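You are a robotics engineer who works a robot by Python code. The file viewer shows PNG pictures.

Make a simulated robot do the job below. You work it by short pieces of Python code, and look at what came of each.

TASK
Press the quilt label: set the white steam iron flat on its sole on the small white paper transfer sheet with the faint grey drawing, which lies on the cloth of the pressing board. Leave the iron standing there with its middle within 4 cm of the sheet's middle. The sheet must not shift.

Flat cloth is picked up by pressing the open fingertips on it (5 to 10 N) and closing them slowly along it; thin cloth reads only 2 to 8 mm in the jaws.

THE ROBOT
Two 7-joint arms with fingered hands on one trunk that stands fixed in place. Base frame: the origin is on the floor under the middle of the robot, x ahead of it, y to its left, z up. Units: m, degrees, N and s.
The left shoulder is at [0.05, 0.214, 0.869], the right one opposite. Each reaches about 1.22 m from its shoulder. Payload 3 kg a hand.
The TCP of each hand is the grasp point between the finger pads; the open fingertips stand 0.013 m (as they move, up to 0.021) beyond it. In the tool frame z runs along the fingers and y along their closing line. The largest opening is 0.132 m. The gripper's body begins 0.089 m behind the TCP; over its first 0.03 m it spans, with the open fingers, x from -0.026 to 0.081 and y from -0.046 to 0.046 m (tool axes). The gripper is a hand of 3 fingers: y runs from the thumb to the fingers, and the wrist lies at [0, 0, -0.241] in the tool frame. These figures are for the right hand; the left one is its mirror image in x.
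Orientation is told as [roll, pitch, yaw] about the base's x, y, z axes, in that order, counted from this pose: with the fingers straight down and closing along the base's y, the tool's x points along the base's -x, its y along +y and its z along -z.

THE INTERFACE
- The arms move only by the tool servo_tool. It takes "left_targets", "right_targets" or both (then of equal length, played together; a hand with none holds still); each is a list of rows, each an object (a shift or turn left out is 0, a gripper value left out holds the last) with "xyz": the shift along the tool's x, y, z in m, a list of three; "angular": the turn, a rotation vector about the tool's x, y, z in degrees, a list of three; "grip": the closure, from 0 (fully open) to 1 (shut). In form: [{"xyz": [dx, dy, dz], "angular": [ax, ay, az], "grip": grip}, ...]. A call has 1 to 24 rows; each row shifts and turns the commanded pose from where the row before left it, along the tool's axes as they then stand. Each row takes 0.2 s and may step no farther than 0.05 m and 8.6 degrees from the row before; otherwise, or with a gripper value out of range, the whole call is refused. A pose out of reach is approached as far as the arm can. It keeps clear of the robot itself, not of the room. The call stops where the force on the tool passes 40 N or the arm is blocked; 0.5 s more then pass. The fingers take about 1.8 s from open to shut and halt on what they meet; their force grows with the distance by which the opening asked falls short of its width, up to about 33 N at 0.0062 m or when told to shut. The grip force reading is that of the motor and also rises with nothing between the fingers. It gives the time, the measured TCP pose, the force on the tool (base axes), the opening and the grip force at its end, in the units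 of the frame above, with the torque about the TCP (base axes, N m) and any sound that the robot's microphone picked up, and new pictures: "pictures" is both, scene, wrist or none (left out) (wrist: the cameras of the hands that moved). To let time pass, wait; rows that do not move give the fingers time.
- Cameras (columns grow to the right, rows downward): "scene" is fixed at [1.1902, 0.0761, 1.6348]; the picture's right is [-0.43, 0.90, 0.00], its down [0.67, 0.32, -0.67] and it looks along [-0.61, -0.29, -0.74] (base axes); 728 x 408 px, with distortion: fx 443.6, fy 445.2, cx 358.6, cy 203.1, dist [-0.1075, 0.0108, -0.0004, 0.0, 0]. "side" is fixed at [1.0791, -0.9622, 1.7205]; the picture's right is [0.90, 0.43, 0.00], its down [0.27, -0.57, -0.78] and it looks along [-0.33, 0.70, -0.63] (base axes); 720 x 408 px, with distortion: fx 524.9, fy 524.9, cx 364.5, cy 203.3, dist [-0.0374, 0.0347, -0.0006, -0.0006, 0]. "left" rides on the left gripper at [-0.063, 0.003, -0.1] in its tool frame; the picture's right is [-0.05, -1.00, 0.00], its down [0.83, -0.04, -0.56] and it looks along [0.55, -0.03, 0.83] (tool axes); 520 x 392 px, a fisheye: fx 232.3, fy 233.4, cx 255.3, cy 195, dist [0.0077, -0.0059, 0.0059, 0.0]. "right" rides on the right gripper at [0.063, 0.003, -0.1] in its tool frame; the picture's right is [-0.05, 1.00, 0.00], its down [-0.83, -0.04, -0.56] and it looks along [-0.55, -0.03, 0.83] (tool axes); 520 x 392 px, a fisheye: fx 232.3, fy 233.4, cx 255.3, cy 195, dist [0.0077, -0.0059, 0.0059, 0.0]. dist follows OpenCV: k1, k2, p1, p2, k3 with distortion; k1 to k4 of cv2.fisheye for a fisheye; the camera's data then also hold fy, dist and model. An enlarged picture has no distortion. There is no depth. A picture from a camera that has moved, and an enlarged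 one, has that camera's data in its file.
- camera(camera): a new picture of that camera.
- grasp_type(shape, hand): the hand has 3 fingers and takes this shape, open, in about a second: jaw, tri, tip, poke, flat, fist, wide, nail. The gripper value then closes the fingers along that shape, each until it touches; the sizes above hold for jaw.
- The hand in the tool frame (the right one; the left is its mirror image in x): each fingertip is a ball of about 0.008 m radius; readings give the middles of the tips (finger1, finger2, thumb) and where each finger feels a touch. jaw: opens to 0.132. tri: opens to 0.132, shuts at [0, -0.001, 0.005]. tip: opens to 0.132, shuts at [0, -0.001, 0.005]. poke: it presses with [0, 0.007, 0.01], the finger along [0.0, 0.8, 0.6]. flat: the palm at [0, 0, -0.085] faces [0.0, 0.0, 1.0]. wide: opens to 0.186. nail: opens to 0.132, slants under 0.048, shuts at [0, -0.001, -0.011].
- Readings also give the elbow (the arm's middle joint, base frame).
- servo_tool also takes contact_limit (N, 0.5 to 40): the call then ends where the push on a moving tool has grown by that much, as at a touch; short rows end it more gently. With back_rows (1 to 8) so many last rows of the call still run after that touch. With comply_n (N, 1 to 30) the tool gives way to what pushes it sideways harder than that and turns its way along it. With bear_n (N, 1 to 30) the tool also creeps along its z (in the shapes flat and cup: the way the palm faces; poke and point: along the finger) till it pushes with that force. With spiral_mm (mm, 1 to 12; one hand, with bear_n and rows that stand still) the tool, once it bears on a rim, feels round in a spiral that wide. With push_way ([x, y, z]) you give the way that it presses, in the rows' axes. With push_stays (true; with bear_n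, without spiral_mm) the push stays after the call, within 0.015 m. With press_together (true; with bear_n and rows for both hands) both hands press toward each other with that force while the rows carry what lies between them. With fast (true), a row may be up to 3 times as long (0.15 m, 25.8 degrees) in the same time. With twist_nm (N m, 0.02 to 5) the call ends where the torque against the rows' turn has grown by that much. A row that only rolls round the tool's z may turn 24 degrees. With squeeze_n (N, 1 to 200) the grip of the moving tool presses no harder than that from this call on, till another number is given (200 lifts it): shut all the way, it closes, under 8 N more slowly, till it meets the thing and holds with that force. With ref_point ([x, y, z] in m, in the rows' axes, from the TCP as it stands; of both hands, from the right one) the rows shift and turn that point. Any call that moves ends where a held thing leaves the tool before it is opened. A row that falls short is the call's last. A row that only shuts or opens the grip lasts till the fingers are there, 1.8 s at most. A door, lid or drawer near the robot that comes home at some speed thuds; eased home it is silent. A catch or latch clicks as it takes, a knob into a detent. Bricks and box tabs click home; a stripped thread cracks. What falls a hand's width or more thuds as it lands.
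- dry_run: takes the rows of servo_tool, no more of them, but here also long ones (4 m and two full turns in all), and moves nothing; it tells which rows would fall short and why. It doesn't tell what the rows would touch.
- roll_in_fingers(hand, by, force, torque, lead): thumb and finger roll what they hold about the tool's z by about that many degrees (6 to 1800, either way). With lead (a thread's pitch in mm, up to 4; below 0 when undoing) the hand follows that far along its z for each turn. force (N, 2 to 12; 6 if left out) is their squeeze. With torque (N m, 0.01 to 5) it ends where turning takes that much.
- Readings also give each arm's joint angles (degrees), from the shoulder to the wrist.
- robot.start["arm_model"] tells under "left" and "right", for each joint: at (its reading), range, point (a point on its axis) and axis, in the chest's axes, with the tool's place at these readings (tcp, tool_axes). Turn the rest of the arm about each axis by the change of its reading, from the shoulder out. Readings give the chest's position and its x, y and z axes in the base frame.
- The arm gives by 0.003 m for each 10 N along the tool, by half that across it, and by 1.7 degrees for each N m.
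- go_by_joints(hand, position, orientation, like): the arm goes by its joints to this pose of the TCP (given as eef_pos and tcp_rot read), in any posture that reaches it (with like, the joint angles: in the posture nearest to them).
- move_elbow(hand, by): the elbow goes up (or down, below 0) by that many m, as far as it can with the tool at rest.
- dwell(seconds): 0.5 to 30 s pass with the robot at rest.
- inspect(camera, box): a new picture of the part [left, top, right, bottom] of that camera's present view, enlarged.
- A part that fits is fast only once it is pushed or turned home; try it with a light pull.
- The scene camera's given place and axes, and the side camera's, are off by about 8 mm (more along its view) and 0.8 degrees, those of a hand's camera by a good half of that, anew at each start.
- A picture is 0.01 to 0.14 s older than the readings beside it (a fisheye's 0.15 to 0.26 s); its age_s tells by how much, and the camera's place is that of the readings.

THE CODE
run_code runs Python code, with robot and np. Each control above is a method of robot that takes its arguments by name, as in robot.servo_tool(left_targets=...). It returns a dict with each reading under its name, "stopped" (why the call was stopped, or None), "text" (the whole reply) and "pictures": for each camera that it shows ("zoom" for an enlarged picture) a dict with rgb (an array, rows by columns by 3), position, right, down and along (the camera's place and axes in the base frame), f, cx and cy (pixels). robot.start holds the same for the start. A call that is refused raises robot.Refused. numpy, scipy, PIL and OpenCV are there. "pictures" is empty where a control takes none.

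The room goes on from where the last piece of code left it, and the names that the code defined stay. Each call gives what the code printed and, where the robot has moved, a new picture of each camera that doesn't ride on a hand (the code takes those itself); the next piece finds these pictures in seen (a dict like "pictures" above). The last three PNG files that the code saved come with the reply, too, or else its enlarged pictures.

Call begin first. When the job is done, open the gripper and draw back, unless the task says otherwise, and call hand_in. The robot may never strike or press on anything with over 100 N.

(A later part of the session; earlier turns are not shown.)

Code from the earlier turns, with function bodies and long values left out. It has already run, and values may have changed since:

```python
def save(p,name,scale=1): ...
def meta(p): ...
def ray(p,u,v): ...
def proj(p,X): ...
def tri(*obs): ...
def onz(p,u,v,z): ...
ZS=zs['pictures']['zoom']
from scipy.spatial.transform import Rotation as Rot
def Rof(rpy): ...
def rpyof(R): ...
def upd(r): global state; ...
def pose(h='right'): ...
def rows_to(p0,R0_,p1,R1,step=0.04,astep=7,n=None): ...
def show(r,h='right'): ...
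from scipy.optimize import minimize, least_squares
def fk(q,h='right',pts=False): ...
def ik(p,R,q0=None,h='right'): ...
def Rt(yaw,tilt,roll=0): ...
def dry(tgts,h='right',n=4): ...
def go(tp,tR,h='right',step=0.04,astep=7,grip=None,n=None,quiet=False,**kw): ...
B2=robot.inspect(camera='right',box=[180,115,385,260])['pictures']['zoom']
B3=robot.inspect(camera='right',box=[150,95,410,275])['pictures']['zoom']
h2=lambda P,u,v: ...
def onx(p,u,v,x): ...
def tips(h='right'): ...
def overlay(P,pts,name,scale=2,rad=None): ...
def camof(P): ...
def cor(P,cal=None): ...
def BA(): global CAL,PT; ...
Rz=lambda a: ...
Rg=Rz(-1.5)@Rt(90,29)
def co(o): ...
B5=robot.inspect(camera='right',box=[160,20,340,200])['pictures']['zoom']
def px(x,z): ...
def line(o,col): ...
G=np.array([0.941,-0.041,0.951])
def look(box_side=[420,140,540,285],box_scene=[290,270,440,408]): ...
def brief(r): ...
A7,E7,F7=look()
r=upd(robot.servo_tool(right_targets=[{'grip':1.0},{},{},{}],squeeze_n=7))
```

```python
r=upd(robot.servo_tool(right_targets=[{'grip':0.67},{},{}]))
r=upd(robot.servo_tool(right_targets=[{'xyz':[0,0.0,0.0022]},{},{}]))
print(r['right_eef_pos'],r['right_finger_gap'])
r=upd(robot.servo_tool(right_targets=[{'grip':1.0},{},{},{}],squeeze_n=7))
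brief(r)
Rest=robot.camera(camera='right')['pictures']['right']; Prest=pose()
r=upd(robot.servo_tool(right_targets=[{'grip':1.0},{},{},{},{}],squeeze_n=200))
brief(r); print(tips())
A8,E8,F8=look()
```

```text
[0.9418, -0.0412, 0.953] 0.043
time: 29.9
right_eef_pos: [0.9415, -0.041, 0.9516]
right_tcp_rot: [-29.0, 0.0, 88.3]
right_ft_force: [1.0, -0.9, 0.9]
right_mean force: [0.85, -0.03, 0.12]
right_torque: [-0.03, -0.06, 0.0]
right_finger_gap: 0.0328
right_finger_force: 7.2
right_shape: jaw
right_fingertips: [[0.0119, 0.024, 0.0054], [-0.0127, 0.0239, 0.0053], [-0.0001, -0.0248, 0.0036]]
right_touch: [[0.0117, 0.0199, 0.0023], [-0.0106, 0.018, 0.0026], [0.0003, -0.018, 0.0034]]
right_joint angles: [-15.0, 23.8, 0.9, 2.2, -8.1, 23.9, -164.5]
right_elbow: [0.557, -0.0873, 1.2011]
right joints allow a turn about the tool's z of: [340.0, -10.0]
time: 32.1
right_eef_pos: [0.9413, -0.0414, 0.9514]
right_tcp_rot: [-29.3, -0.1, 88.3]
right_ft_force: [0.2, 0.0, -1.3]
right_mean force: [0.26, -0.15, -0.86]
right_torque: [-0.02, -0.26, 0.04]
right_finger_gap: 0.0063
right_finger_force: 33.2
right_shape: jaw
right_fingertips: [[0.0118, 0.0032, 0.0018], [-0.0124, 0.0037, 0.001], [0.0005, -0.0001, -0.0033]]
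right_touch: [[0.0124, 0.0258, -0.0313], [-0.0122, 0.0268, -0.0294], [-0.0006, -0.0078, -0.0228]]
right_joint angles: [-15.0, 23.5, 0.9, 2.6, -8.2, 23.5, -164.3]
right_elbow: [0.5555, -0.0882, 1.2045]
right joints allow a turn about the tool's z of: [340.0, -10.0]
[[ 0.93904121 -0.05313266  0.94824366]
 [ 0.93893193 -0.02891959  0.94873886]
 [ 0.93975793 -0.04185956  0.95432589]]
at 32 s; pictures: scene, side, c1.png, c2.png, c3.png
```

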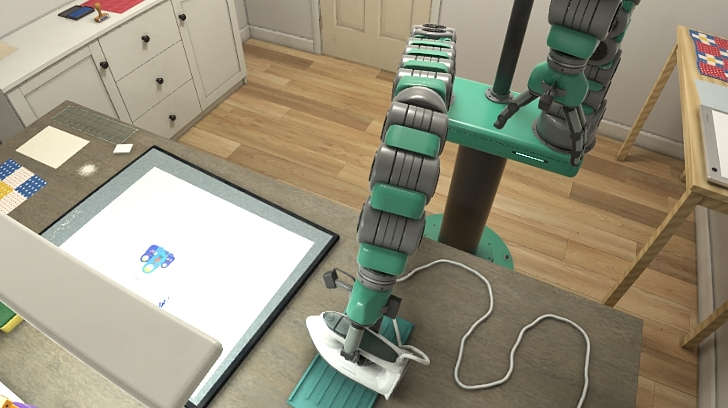

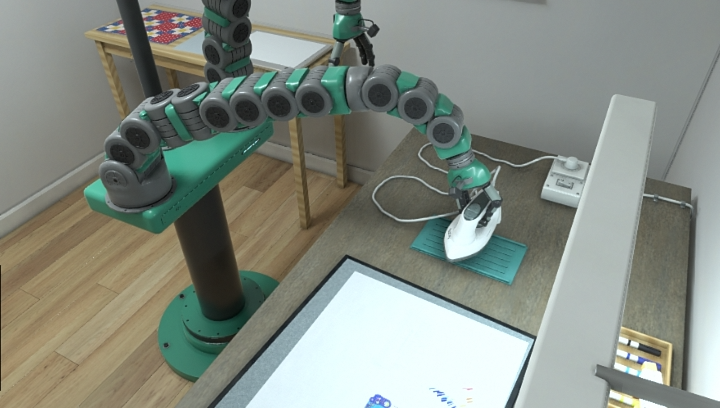

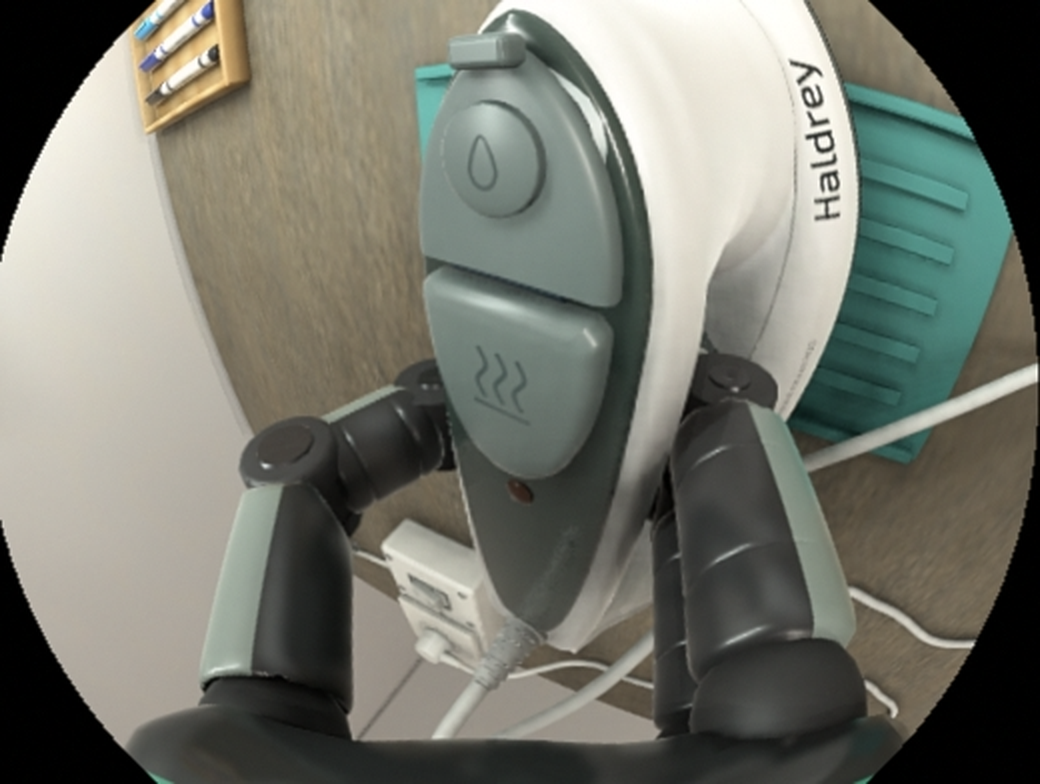

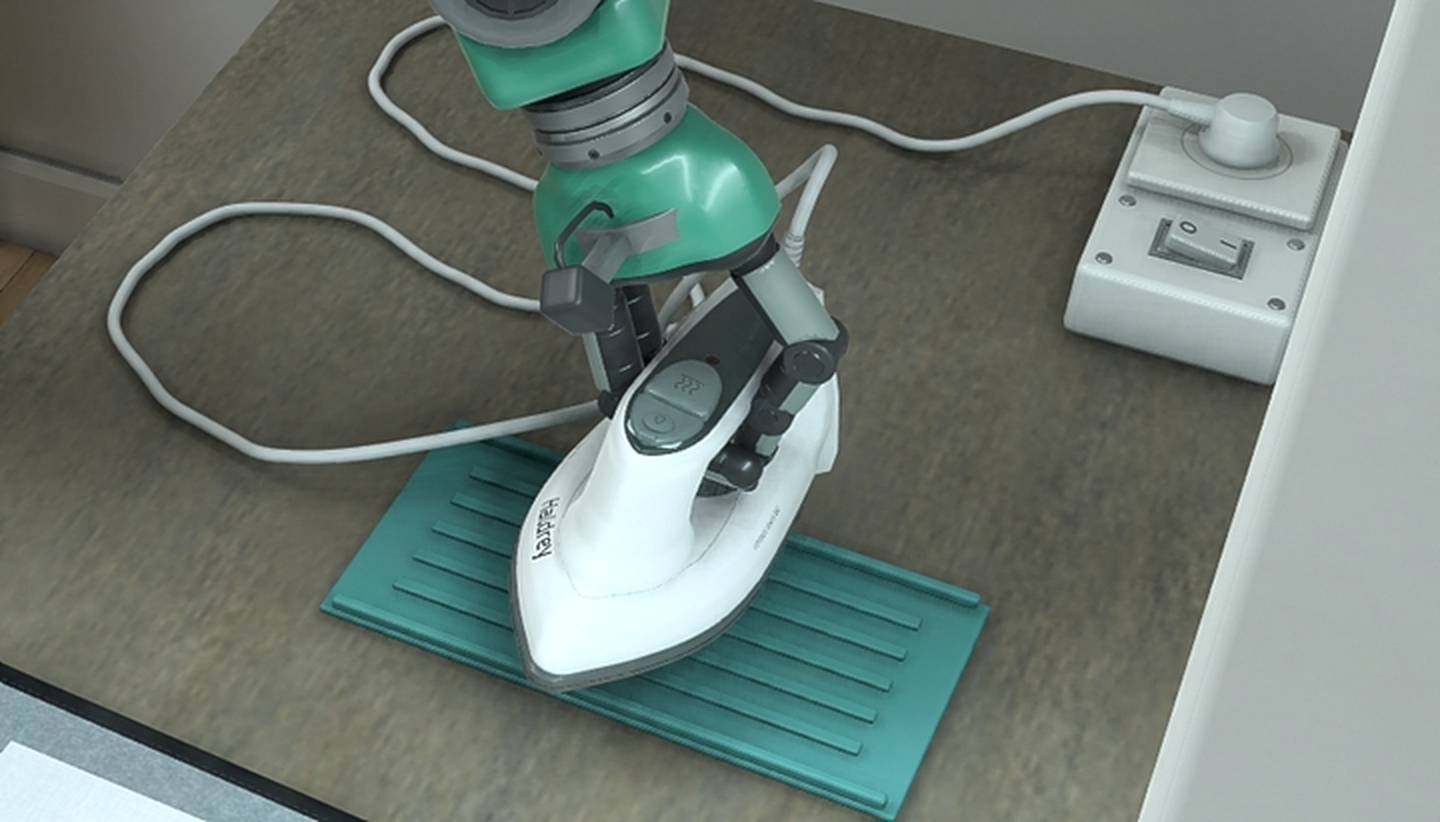

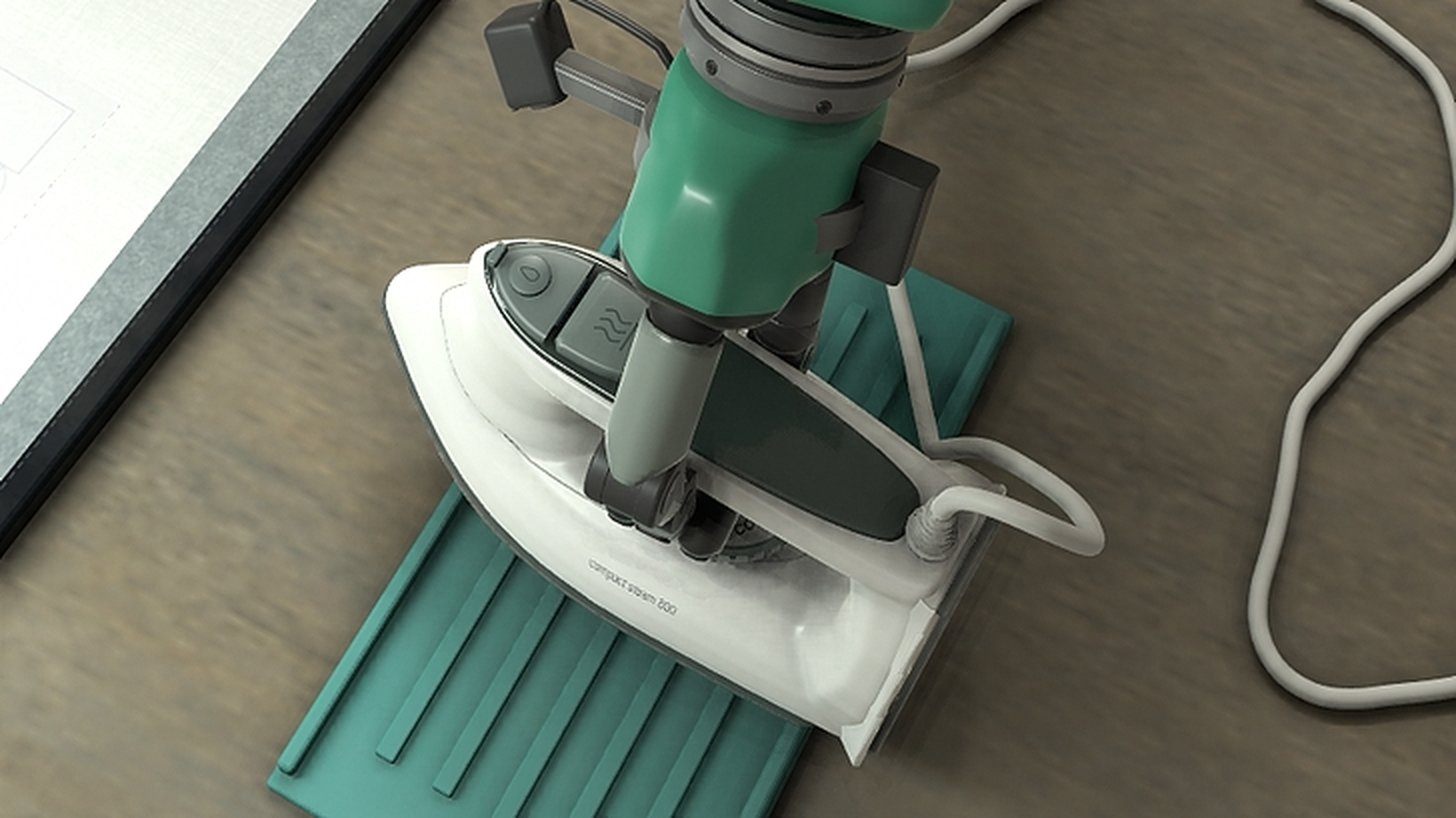

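```python
r=upd(robot.dwell(seconds=1.5)); brief(r)
IR={k:PT[k].copy() for k in ('led','steam','spray','boottop','arrow')}
for nm,obs in dict(farc=[h2(F7,571,696),h2(E7,828,595)],far0=[h2(F7,658,737),h2(E7,842,550)],
   H=[h2(B2,298,353),h2(B3,316,474),h2(B5,850,426)],y=[h2(B2,182,374),h2(B3,211,484),h2(B5,808,205)],
   near0=[h2(B2,424,331),h2(B3,431,457),h2(B5,868,618)],heelN=[h2(B2,797,246),h2(B3,782,369)],
   nose=[h2(B2,54,350),h2(B3,98,440),h2(E7,645,770)],seam=[h2(B5,651,62),h2(F7,402,442),h2(E7,668,680)]).items():
    X,e=tri(*[co(o) for o in obs]); IR[nm]=X; print(nm,X,e)
def fitpose(obs):
    c=np.array([0.938,-0.055,0.915])
    def f(x):
        Rm=Rot.from_rotvec(x[3:]).as_matrix(); out=[]
        for nm,o in obs:
            oo,d=ray(*co(o)); X=Rm@(IR[nm]-c)+c+x[:3]; out.append(np.cross(X-oo,d))
        return np.concatenate(out)*1000
    s=least_squares(f,np.zeros(6),loss='soft_l1')
    print('shift',s.x[:3].round(4),'rot xyz',Rot.from_rotvec(s.x[3:]).as_euler('xyz',degrees=True).round(1),'res',np.linalg.norm(s.fun.reshape(-1,3),axis=1).round(1))
    Rm=Rot.from_rotvec(s.x[3:]).as_matrix()
    return Rm,c+s.x[:3]-Rm@c
print('rest check'); fitpose([('led',h2(A7,492,396)),('steam',h2(A7,471,285)),('spray',h2(A7,451,137)),('led',h2(E7,756,423)),('steam',h2(E7,737,456)),('spray',h2(E7,713,498)),('spray',h2(F7,487,394)),('farc',h2(F7,571,696)),('far0',h2(F7,658,737)),('farc',h2(E7,828,595)),('far0',h2(E7,842,550)),('H',h2(A7,711,183)),('y',h2(A7,677,72)),('H',h2(E7,618,580)),('y',h2(E7,620,645))])
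Ri,ti=fitpose([('led',h2(A8,521,490)),('steam',h2(A8,501,381)),('spray',h2(A8,483,163)),('led',h2(E8,711,359)),('steam',h2(E8,688,385)),('spray',h2(E8,656,420)),('spray',h2(F8,530,274)),('steam',h2(F8,611,326)),('farc',h2(F8,590,563)),('far0',h2(F8,675,612)),('farc',h2(E8,755,548)),('far0',h2(E8,778,508)),('H',h2(A8,828,217)),('y',h2(A8,805,62)),('H',h2(E8,551,500)),('y',h2(E8,541,558)),('boottop',h2(E8,796,237))])
SOLE=np.array([[0.937,-0.157,0.867],[0.897,-0.09,0.867],[0.979,-0.09,0.867],[0.893,-0.04,0.867],[0.985,-0.04,0.867],[0.897,0.025,0.867],[0.983,0.025,0.867]])
print((SOLE@Ri.T+ti).round(4))
```

```text
time: 33.6
right_eef_pos: [0.9418, -0.0413, 0.9514]
right_tcp_rot: [-29.4, -0.1, 88.3]
right_ft_force: [0.5, 0.2, -0.6]
right_mean force: [-0.22, -0.03, -1.03]
right_torque: [-0.05, -0.21, 0.03]
right_finger_gap: 0.0051
right_finger_force: 32.8
right_shape: jaw
right_fingertips: [[0.0124, 0.0034, 0.0029], [-0.0124, 0.0037, 0.001], [-0.0003, 0.0019, -0.0041]]
right_touch: [[0.0122, 0.0265, -0.0329], [-0.0114, 0.0269, -0.0319], [-0.001, -0.0071, -0.0231]]
right_joint angles: [-15.0, 23.6, 0.9, 2.5, -8.2, 23.6, -164.3]
right_elbow: [0.5555, -0.0898, 1.205]
farc [ 0.98   -0.0515  0.8983] [0.0002, 0.0002]
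far0 [ 0.979  -0.0237  0.8986] [0.0004, 0.0004]
H [ 0.9044 -0.0805  0.8973] [0.0002, 0.0009, 0.0011]
y [ 0.9138 -0.1118  0.8955] [0.0004, 0.0013, 0.0014]
near0 [ 0.8992 -0.0492  0.8962] [0.0002, 0.0008, 0.001]
heelN [0.8993 0.0438 0.8771] [0.0003, 0.0003]
nose [ 0.9369 -0.1546  0.8724] [0.0009, 0.0029, 0.0038]
seam [ 0.9369 -0.1308  0.9042] [0.0008, 0.0011, 0.0009]
rest check
shift [-0.0009 -0.0001 -0.0005] rot xyz [ 0.4 -0.1 -0.5] res [1.6 2.3 0.9 0.9 0.9 1.4 0.6 0.6 1.  1.1 0.5 2.6 2.1 1.9 1. ]
shift [-0.0289 -0.0025  0.025 ] rot xyz [-4.6  6.  -6.3] res [0.8 0.8 1.1 0.8 0.3 0.5 1.  1.9 0.8 0.8 0.7 0.8 1.5 0.6 1.2 0.4 0.4]
[[ 0.8923 -0.1618  0.9007]
 [ 0.8596 -0.091   0.8995]
 [ 0.9406 -0.1     0.891 ]
 [ 0.8607 -0.041   0.8959]
 [ 0.9517 -0.0511  0.8863]
 [ 0.8713  0.023   0.8903]
 [ 0.9563  0.0136  0.8813]]
at 34 s; pictures: scene, side
```

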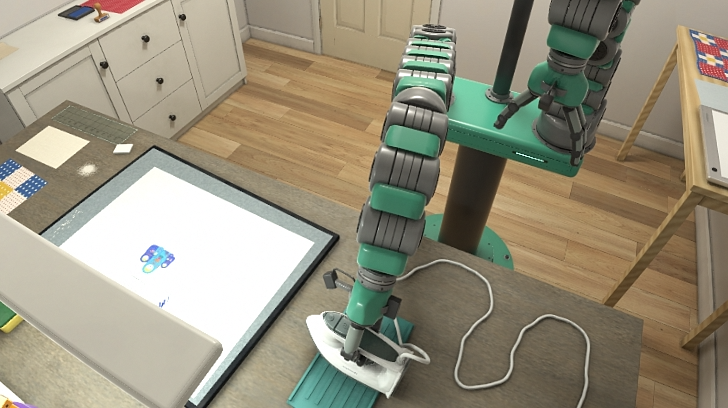

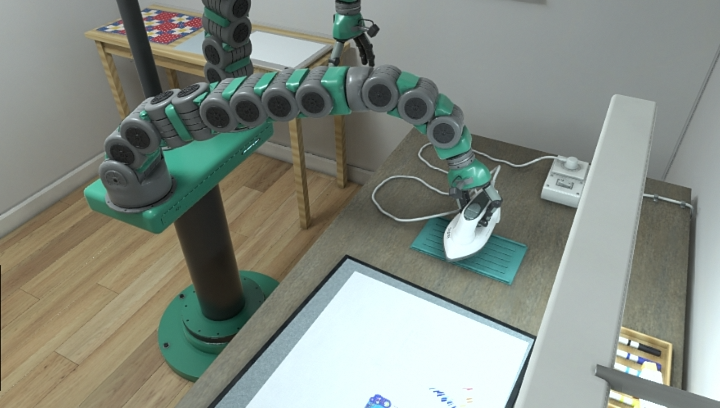

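```python
def rel(dw,h='right',n=4,rot=None,still=3,**kw):
    p,R=pose(h); R1=R if rot is None else rot@R
    rows=rows_to(p,R,p+np.array(dw,float),R1,n=n)+[{} for _ in range(still)]
    return upd(robot.servo_tool(**{h+'_targets':rows},**kw))
r=rel([-0.003,0,0.015],n=5); brief(r)
r=upd(robot.dwell(seconds=1.0)); brief(r)
A9,E9,F9=look()
```

```text
time: 35.9
right_eef_pos: [0.9362, -0.0406, 0.9669]
right_tcp_rot: [-28.7, 0.0, 88.3]
right_ft_force: [0.4, -0.3, -7.2]
right_mean force: [-0.08, 0.05, -7.0]
right_torque: [-0.01, -0.28, 0.02]
right_finger_gap: 0.0052
right_finger_force: 33.4
right_shape: jaw
right_fingertips: [[0.0121, 0.0047, 0.0035], [-0.0129, 0.0032, 0.0031], [0.0001, 0.002, -0.0052]]
right_touch: [[0.0113, 0.0265, -0.0329], [-0.0122, 0.0273, -0.0323], [0.0003, -0.0077, -0.0242]]
right_joint angles: [-14.7, 23.6, 0.6, 1.7, -7.8, 24.9, -164.7]
right_elbow: [0.5526, -0.0909, 1.2106]
right joints allow a turn about the tool's z of: [340.0, -10.0]
time: 36.9
right_eef_pos: [0.9362, -0.0405, 0.9671]
right_tcp_rot: [-28.7, 0.0, 88.3]
right_ft_force: [-0.2, 0.4, -6.5]
right_mean force: [0.06, -0.13, -6.92]
right_torque: [-0.02, -0.27, 0.01]
right_finger_gap: 0.0052
right_finger_force: 32.9
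right_shape: jaw
right_fingertips: [[0.0121, 0.0047, 0.0035], [-0.0121, 0.0048, 0.0026], [-0.0006, 0.003, -0.0054]]
right_touch: [[0.0122, 0.0269, -0.0331], [-0.012, 0.0272, -0.0323], [-0.0002, -0.0082, -0.0241]]
right_joint angles: [-14.7, 23.6, 0.6, 1.7, -7.8, 24.9, -164.7]
right_elbow: [0.5526, -0.0909, 1.2106]
at 37 s; pictures: scene, side, c1.png, c2.png, c3.png
```

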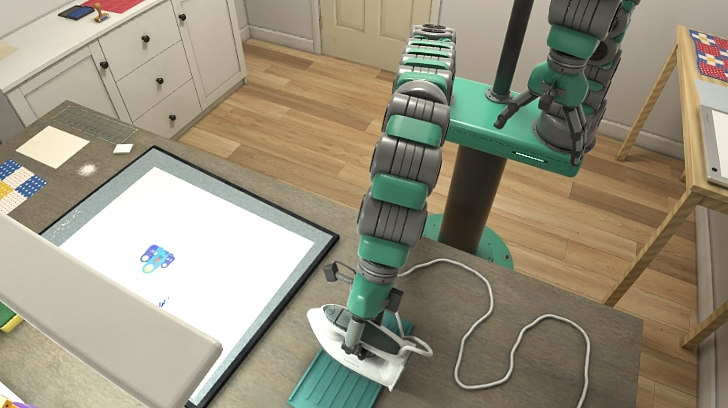

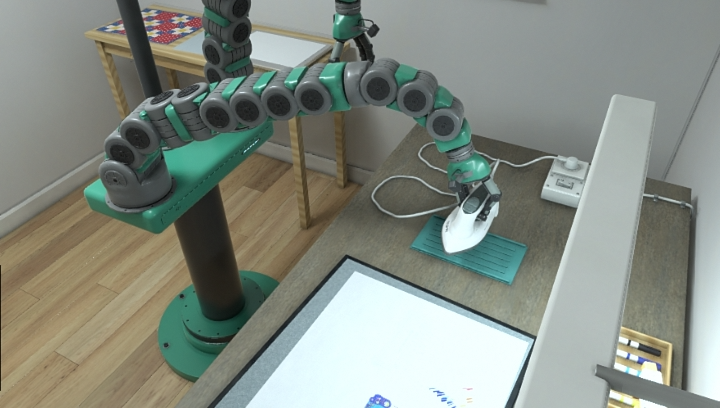

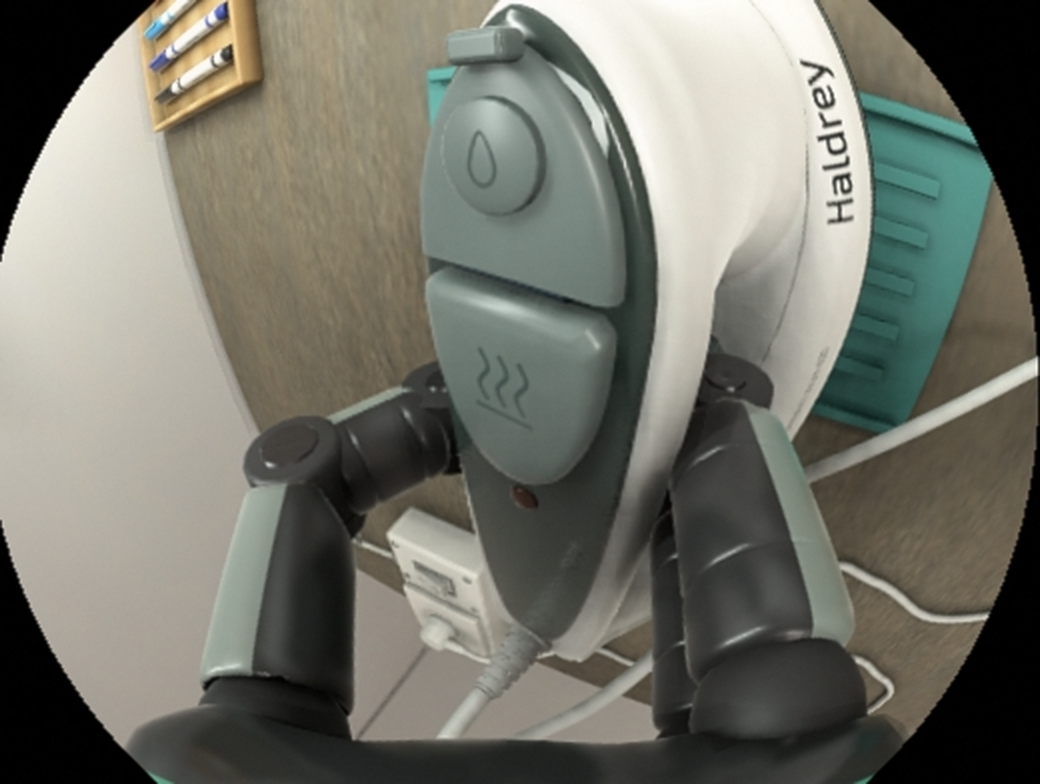

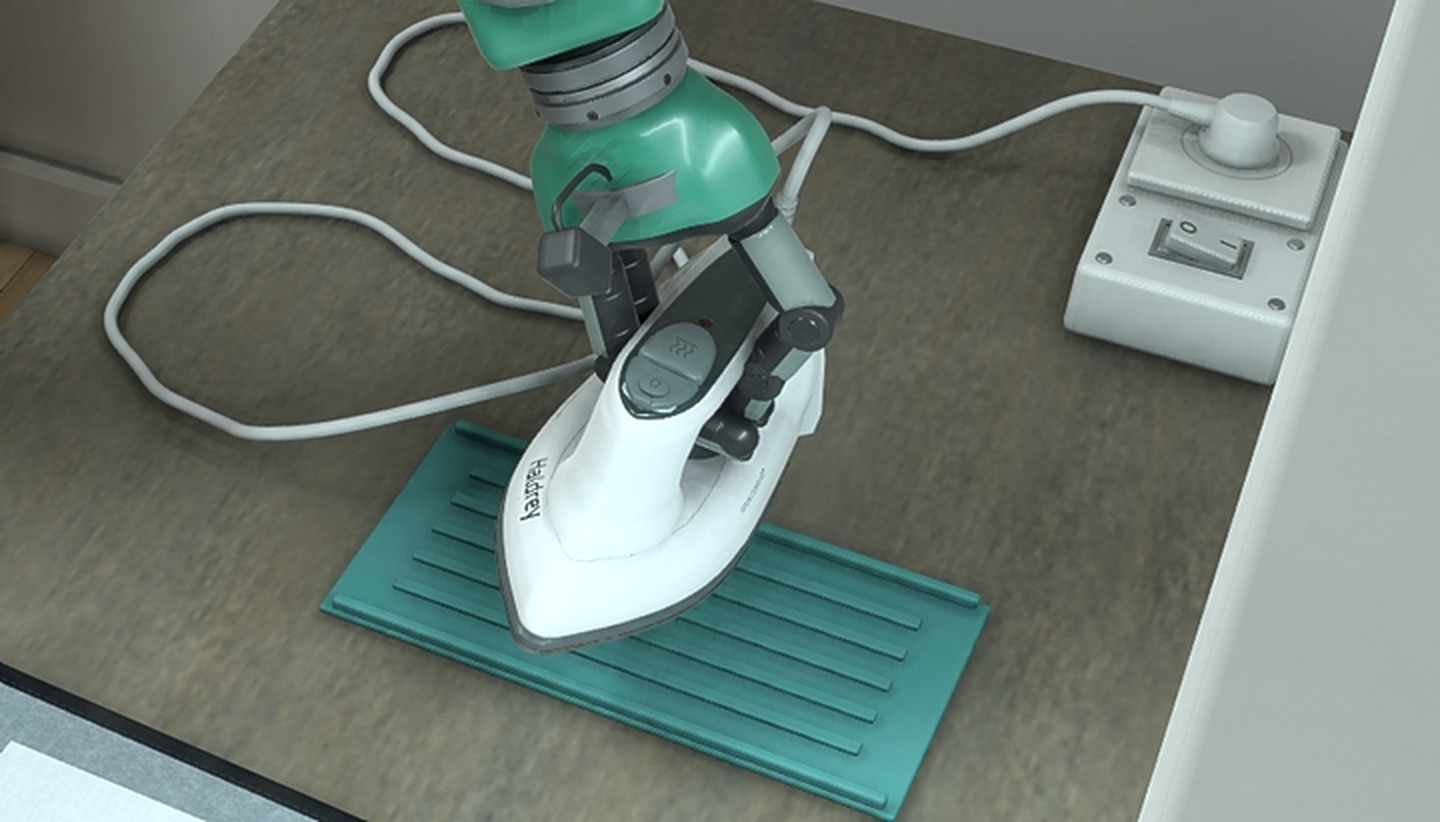

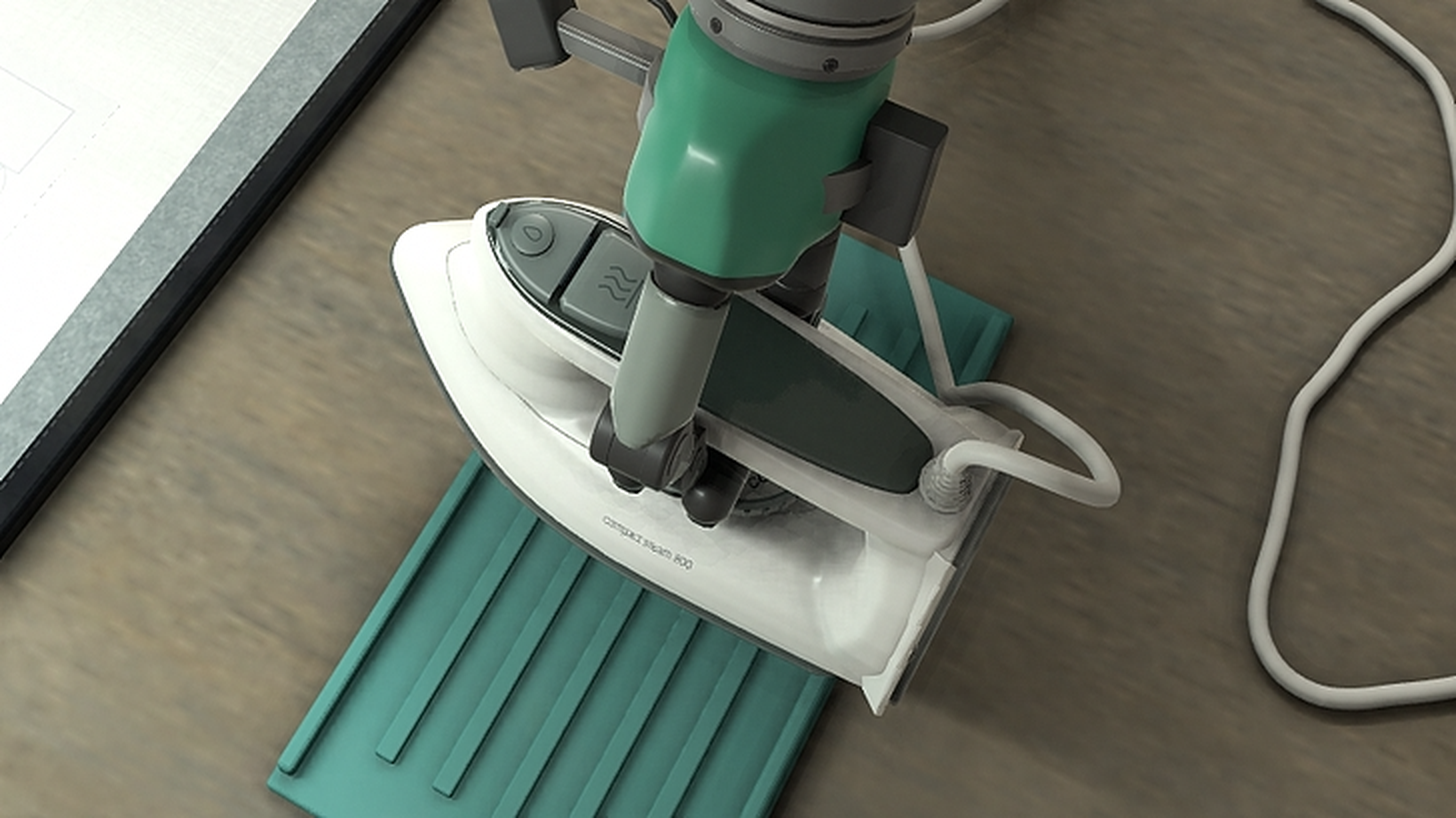

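```python
Ri,ti=fitpose([('led',h2(A9,525,497)),('steam',h2(A9,503,384)),('spray',h2(A9,482,159)),('led',h2(E9,706,323)),('steam',h2(E9,682,347)),('spray',h2(E9,652,383)),('spray',h2(F9,532,233)),('steam',h2(F9,618,285)),('farc',h2(F9,604,519)),('far0',h2(F9,692,567)),('farc',h2(E9,743,510)),('far0',h2(E9,765,469)),('H',h2(A9,840,220)),('y',h2(A9,815,62)),('H',h2(E9,539,461)),('y',h2(E9,530,518)),('boottop',h2(E9,789,200)),('seam',h2(F9,449,249)),('seam',h2(E9,576,560))])
print((SOLE@Ri.T+ti).round(4))
p,R=pose()
# hand in the iron's rest frame
Hp=Ri.T@(p-ti); HR=Ri.T@R
print(Hp,rpyof(HR)); print((tips()-ti)@Ri)
def hand_for(center_xy,sole_z,yaw):
    Q=Rz(yaw); c=np.array([0.938,-0.056,0.867])
    return Q@(Hp-c)+np.array([center_xy[0],center_xy[1],sole_z]),Q@HR
W1=hand_for([0.90,-0.058],0.915,-6); W2=hand_for([0.893,-0.370],0.915,-4); W3=hand_for([0.893,-0.370],0.873,-4)
print(W1[0],rpyof(W1[1]),W2[0],W3[0])
print(dry([W1,W2,W3,(W3[0]+[-0.03,0,0.03],W3[1]),(W3[0]+[-0.08,0,0.11],W3[1])]))
```

```text
shift [-0.0356 -0.0025  0.0423] rot xyz [-4.3  8.3 -5.1] res [1.2 1.6 0.9 0.6 0.5 0.7 0.8 1.1 0.6 1.1 0.5 1.5 1.6 0.8 1.4 0.7 1.1 1.
 2.2]
[[ 0.8862 -0.1618  0.9176]
 [ 0.852  -0.0917  0.9185]
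 [ 0.9328 -0.0989  0.9065]
 [ 0.852  -0.0416  0.9153]
 [ 0.9426 -0.0497  0.902 ]
 [ 0.861   0.0227  0.91  ]
 [ 0.9457  0.0151  0.8975]]
[ 0.96841331 -0.03615822  0.93083402] [-37.28304165  -3.76895096  93.37520256]
[[ 0.96748573 -0.04793689  0.924419  ]
 [ 0.96544293 -0.02391091  0.92666384]
 [ 0.96273945 -0.03605635  0.93334736]]
[ 0.93232074 -0.04144597  0.97883402] [-37.28304165  -3.76895096  87.37520256] [ 0.92472332 -0.35232807  0.97883402] [ 0.92472332 -0.35232807  0.93683402]
right hand would fall short: row 8, 9, 10, 11, 12, 13, 14, 15, 20 (row 8: joint 7 at its end (1 is at the shoulder); short by 0.018 m and 1.0 degrees; another posture of the arm reaches the last pose)
at 37 s; pictures: scene, side
```

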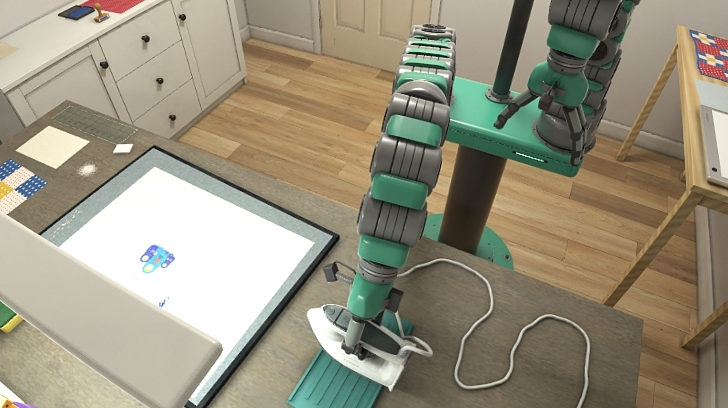

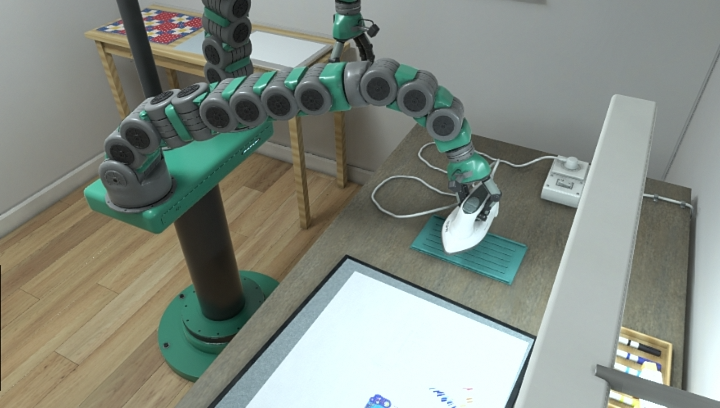

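```python
for yaw in (-7,-10,-13,-16):
    W1=hand_for([0.90,-0.058],0.915,-7); W2=hand_for([0.893,-0.370],0.915,yaw); W3=hand_for([0.893,-0.370],0.873,yaw)
    print(yaw,dry([W1,W2,W3,(W3[0]+[-0.03,0,0.03],W3[1]),(W3[0]+[-0.08,0,0.11],W3[1])]))
```

```text
-7 every row is in reach
-10 every row is in reach
-13 every row is in reach
-16 every row is in reach
at 37 s; pictures: scene, side
```

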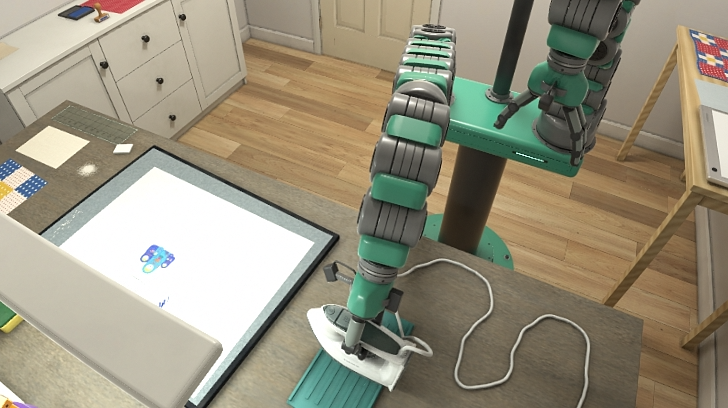

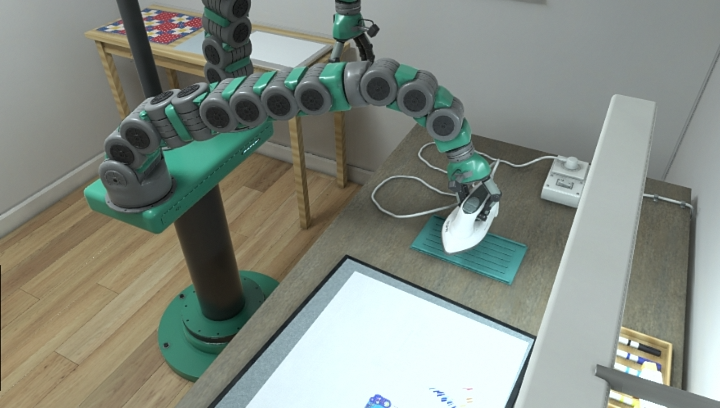

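```python
SB=[170,230,290,330]
REF=robot.inspect(camera='scene',box=SB)['pictures']['zoom']
W1=hand_for([0.90,-0.058],0.92,-8)
r=go(*W1,step=0.005,astep=1.5)
Wm=hand_for([0.897,-0.20],0.92,-9)
r=go(*Wm,step=0.01); brief(r)
A10,E10,F10=look(box_side=[380,170,540,340],box_scene=[200,230,440,408])
```

```text
stopped: None | t 38.8
   eef_pos [0.9349, -0.043, 0.9832]
   tcp_rot [-37.4, -3.7, 85.6]
   ft_force [-0.2, -0.1, -8.0]
   torque [-0.07, -0.26, 0.02]
   finger_gap 0.0047
   finger_force 33.3
   joint angles [-14.8, 19.3, 0.7, 9.2, -11.3, 16.3, -156.3]
   elbow [0.5184, -0.0973, 1.259]
stopped: None | t 42.4
   eef_pos [0.9285, -0.1862, 0.9844]
   tcp_rot [-37.5, -3.7, 84.1]
   ft_force [0.0, -0.6, -7.4]
   torque [0.01, -0.23, 0.0]
   finger_gap 0.0039
   finger_force 32.9
   joint angles [-9.9, 17.6, 5.3, 11.7, -9.7, 14.2, -168.6]
   elbow [0.5151, -0.1934, 1.2775]
time: 42.4
right_eef_pos: [0.9285, -0.1862, 0.9844]
right_tcp_rot: [-37.5, -3.7, 84.1]
right_ft_force: [0.0, -0.6, -7.4]
right_torque: [0.01, -0.23, 0.0]
right_finger_gap: 0.0039
right_finger_force: 32.9
right_shape: jaw
right_fingertips: [[0.0121, 0.0047, 0.0035], [-0.0119, 0.0057, 0.004], [0.0009, 0.0042, -0.0051]]
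right_touch: [[0.0123, 0.0286, -0.0471], [-0.0119, 0.0279, -0.0336], [-0.0002, -0.005, -0.024]]
right_joint angles: [-9.9, 17.6, 5.3, 11.7, -9.7, 14.2, -168.6]
right_elbow: [0.5151, -0.1934, 1.2775]
right joints allow a turn about the tool's z of: [350.0, 0.0]
at 43 s; pictures: scene, side, c1.png, c2.png, c3.png
```

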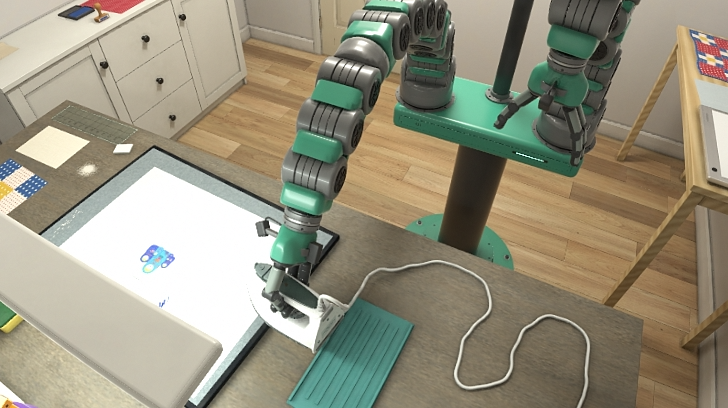

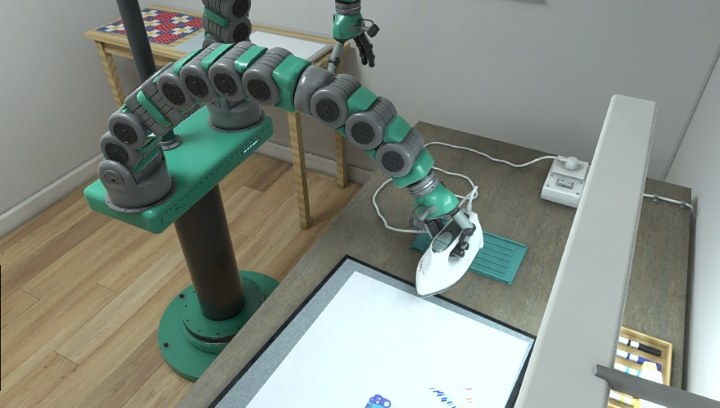

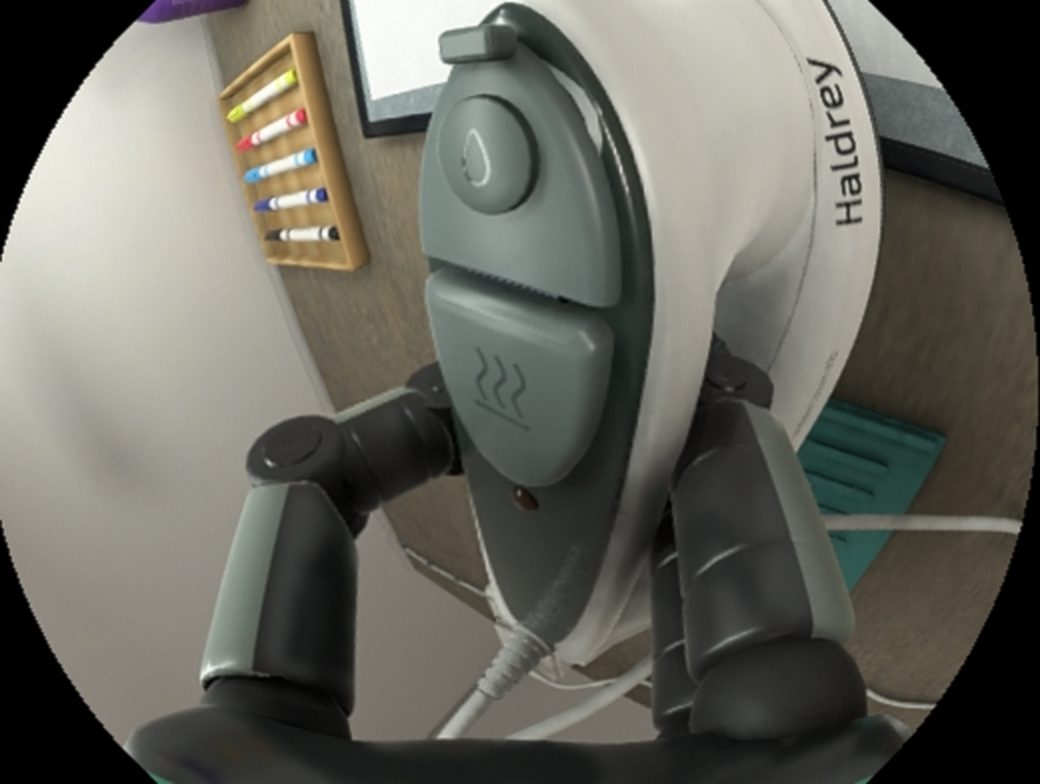

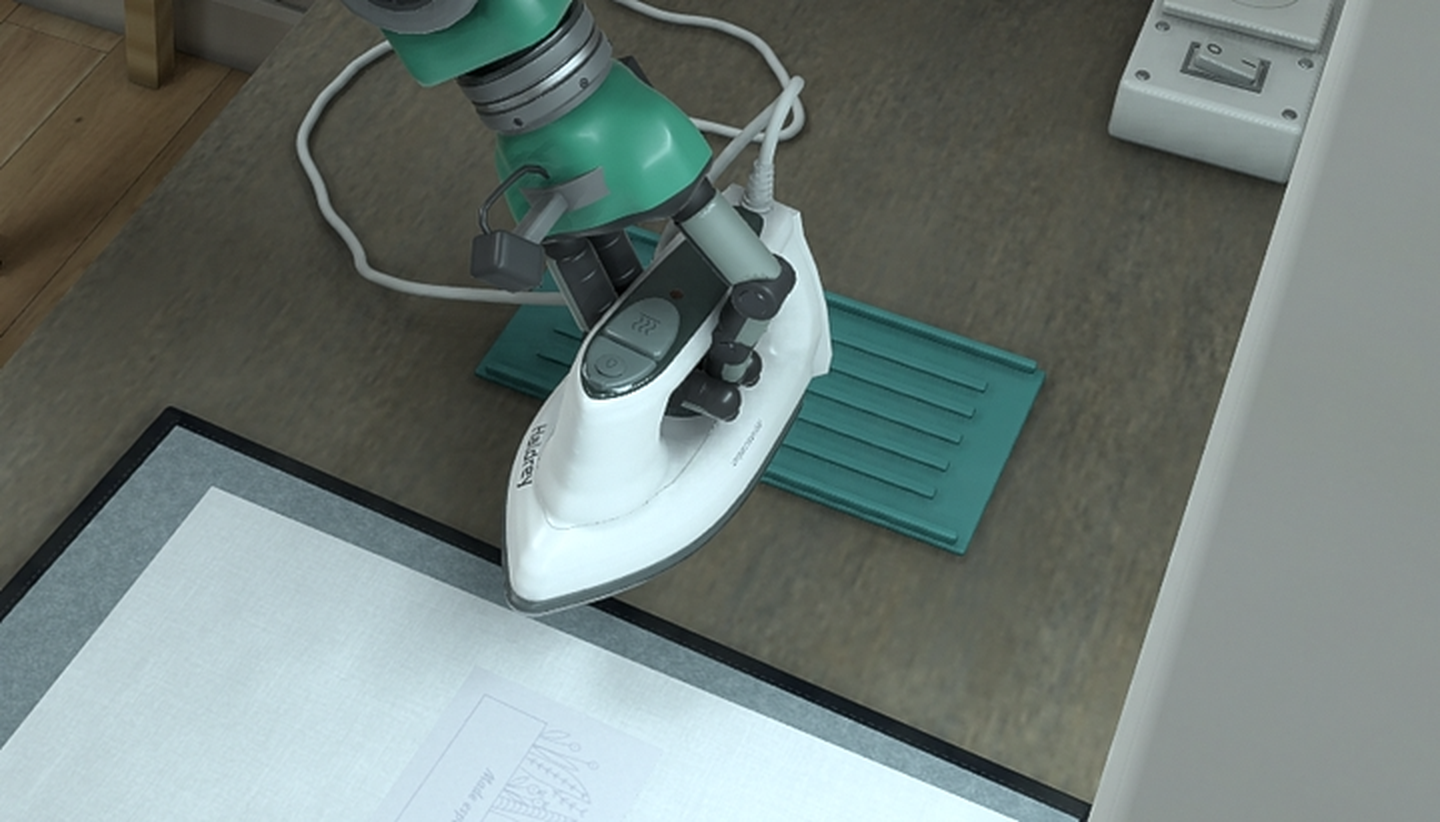

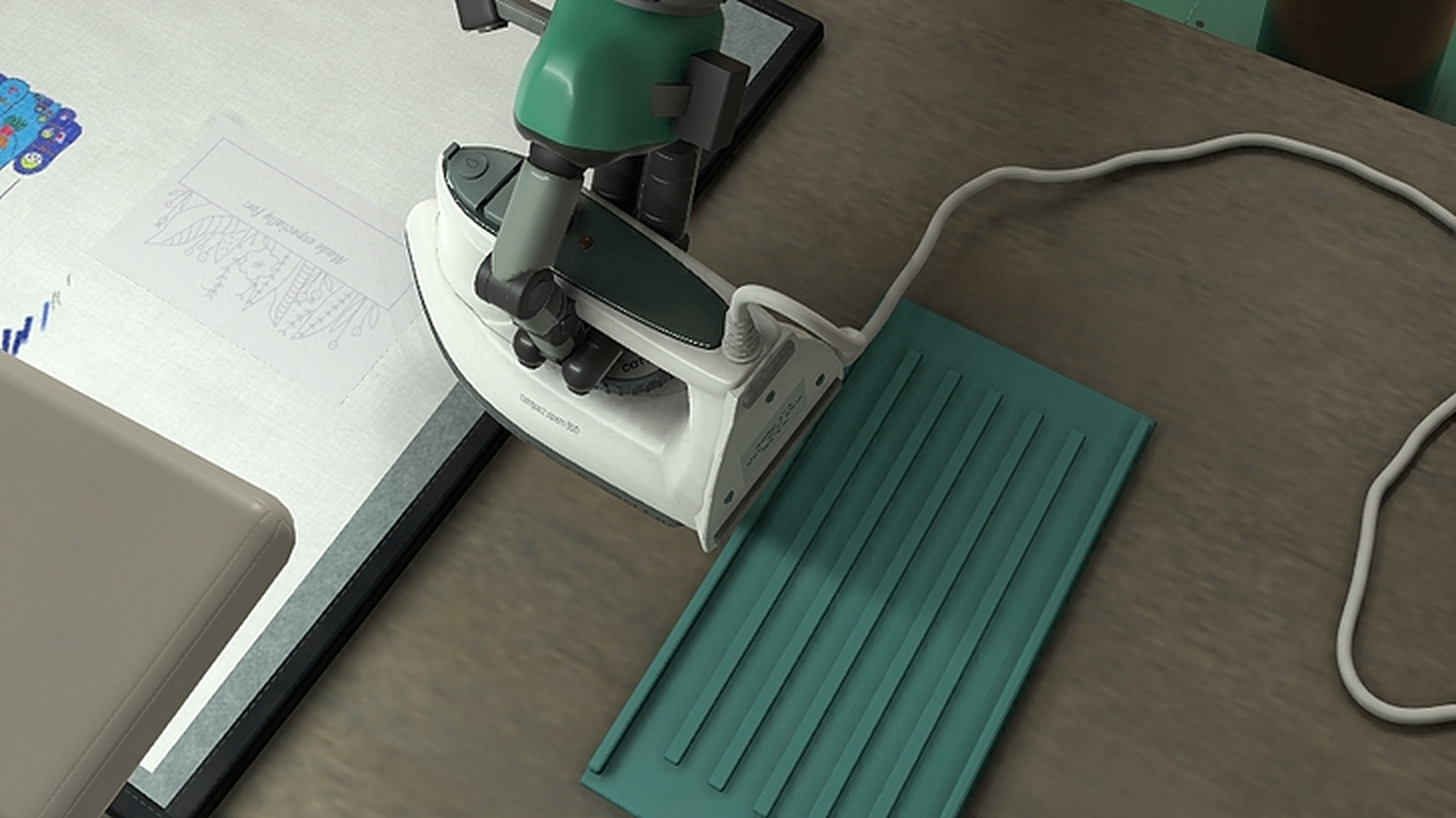

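```python
print(tri(co(h2(E10,484,693)),co((ZS,457,273))),tri(co(h2(E10,547,723)),co((ZS,421,320))))
print(tri(co(h2(E10,663,748)),co((ZS,378,404))),tri(co(h2(E10,212,487)),co((ZS,710,90))))
cs=np.array([onz(cor(ZS),*uv,0.872) for uv in [(262,143),(491,271),(378,404),(148,265)]]); SC=cs.mean(0); print(cs,SC)
W2=hand_for(SC[:2],0.918,-11)
print(dry([W2]))
r=go(*W2,step=0.01); 
r=upd(robot.dwell(seconds=1.0)); brief(r)
A11,E11,F11=look(box_side=[330,230,500,408],box_scene=[160,200,310,330])
```

```text
(array([ 0.869 , -0.3031,  0.8769]), [0.0002, 0.0002]) (array([ 0.898 , -0.3049,  0.8751]), [0.0002, 0.0002])
(array([ 0.9452, -0.2966,  0.8763]), [0.0008, 0.0008]) (array([ 0.712 , -0.2451,  0.8734]), [0.0001, 0.0001])
[[ 0.8443 -0.4457  0.872 ]
 [ 0.8584 -0.2907  0.872 ]
 [ 0.9429 -0.2987  0.872 ]
 [ 0.9295 -0.4499  0.872 ]] [ 0.893775 -0.37125   0.872   ]
every row is in reach
stopped: None | t 47.0
   eef_pos [0.9281, -0.3581, 0.9804]
   tcp_rot [-37.0, -3.7, 82.7]
   ft_force [-0.5, 0.9, -6.2]
   torque [-0.05, -0.23, -0.01]
   finger_gap 0.0029
   finger_force 32.9
   joint angles [48.1, 21.1, -23.8, 3.0, 18.9, 19.7, -172.9]
   elbow [0.506, -0.3438, 1.2165]
time: 48.2
right_eef_pos: [0.9282, -0.3578, 0.9806]
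right_tcp_rot: [-37.1, -3.7, 82.7]
right_ft_force: [-0.5, -0.7, -6.3]
right_mean force: [0.08, 0.21, -7.02]
right_torque: [-0.07, -0.26, -0.02]
right_finger_gap: 0.0029
right_finger_force: 32.7
right_shape: jaw
right_fingertips: [[0.0121, 0.0047, 0.0035], [-0.0119, 0.0057, 0.004], [-0.0005, 0.0047, -0.0051]]
right_touch: [[0.0116, 0.0296, -0.0472], [-0.0124, 0.0282, -0.0358], [0.0008, -0.0045, -0.024]]
right_joint angles: [48.1, 21.1, -23.8, 3.0, 18.9, 19.7, -172.9]
right_elbow: [0.506, -0.3438, 1.2165]
at 48 s; pictures: scene, side, c1.png, c2.png, c3.png
```

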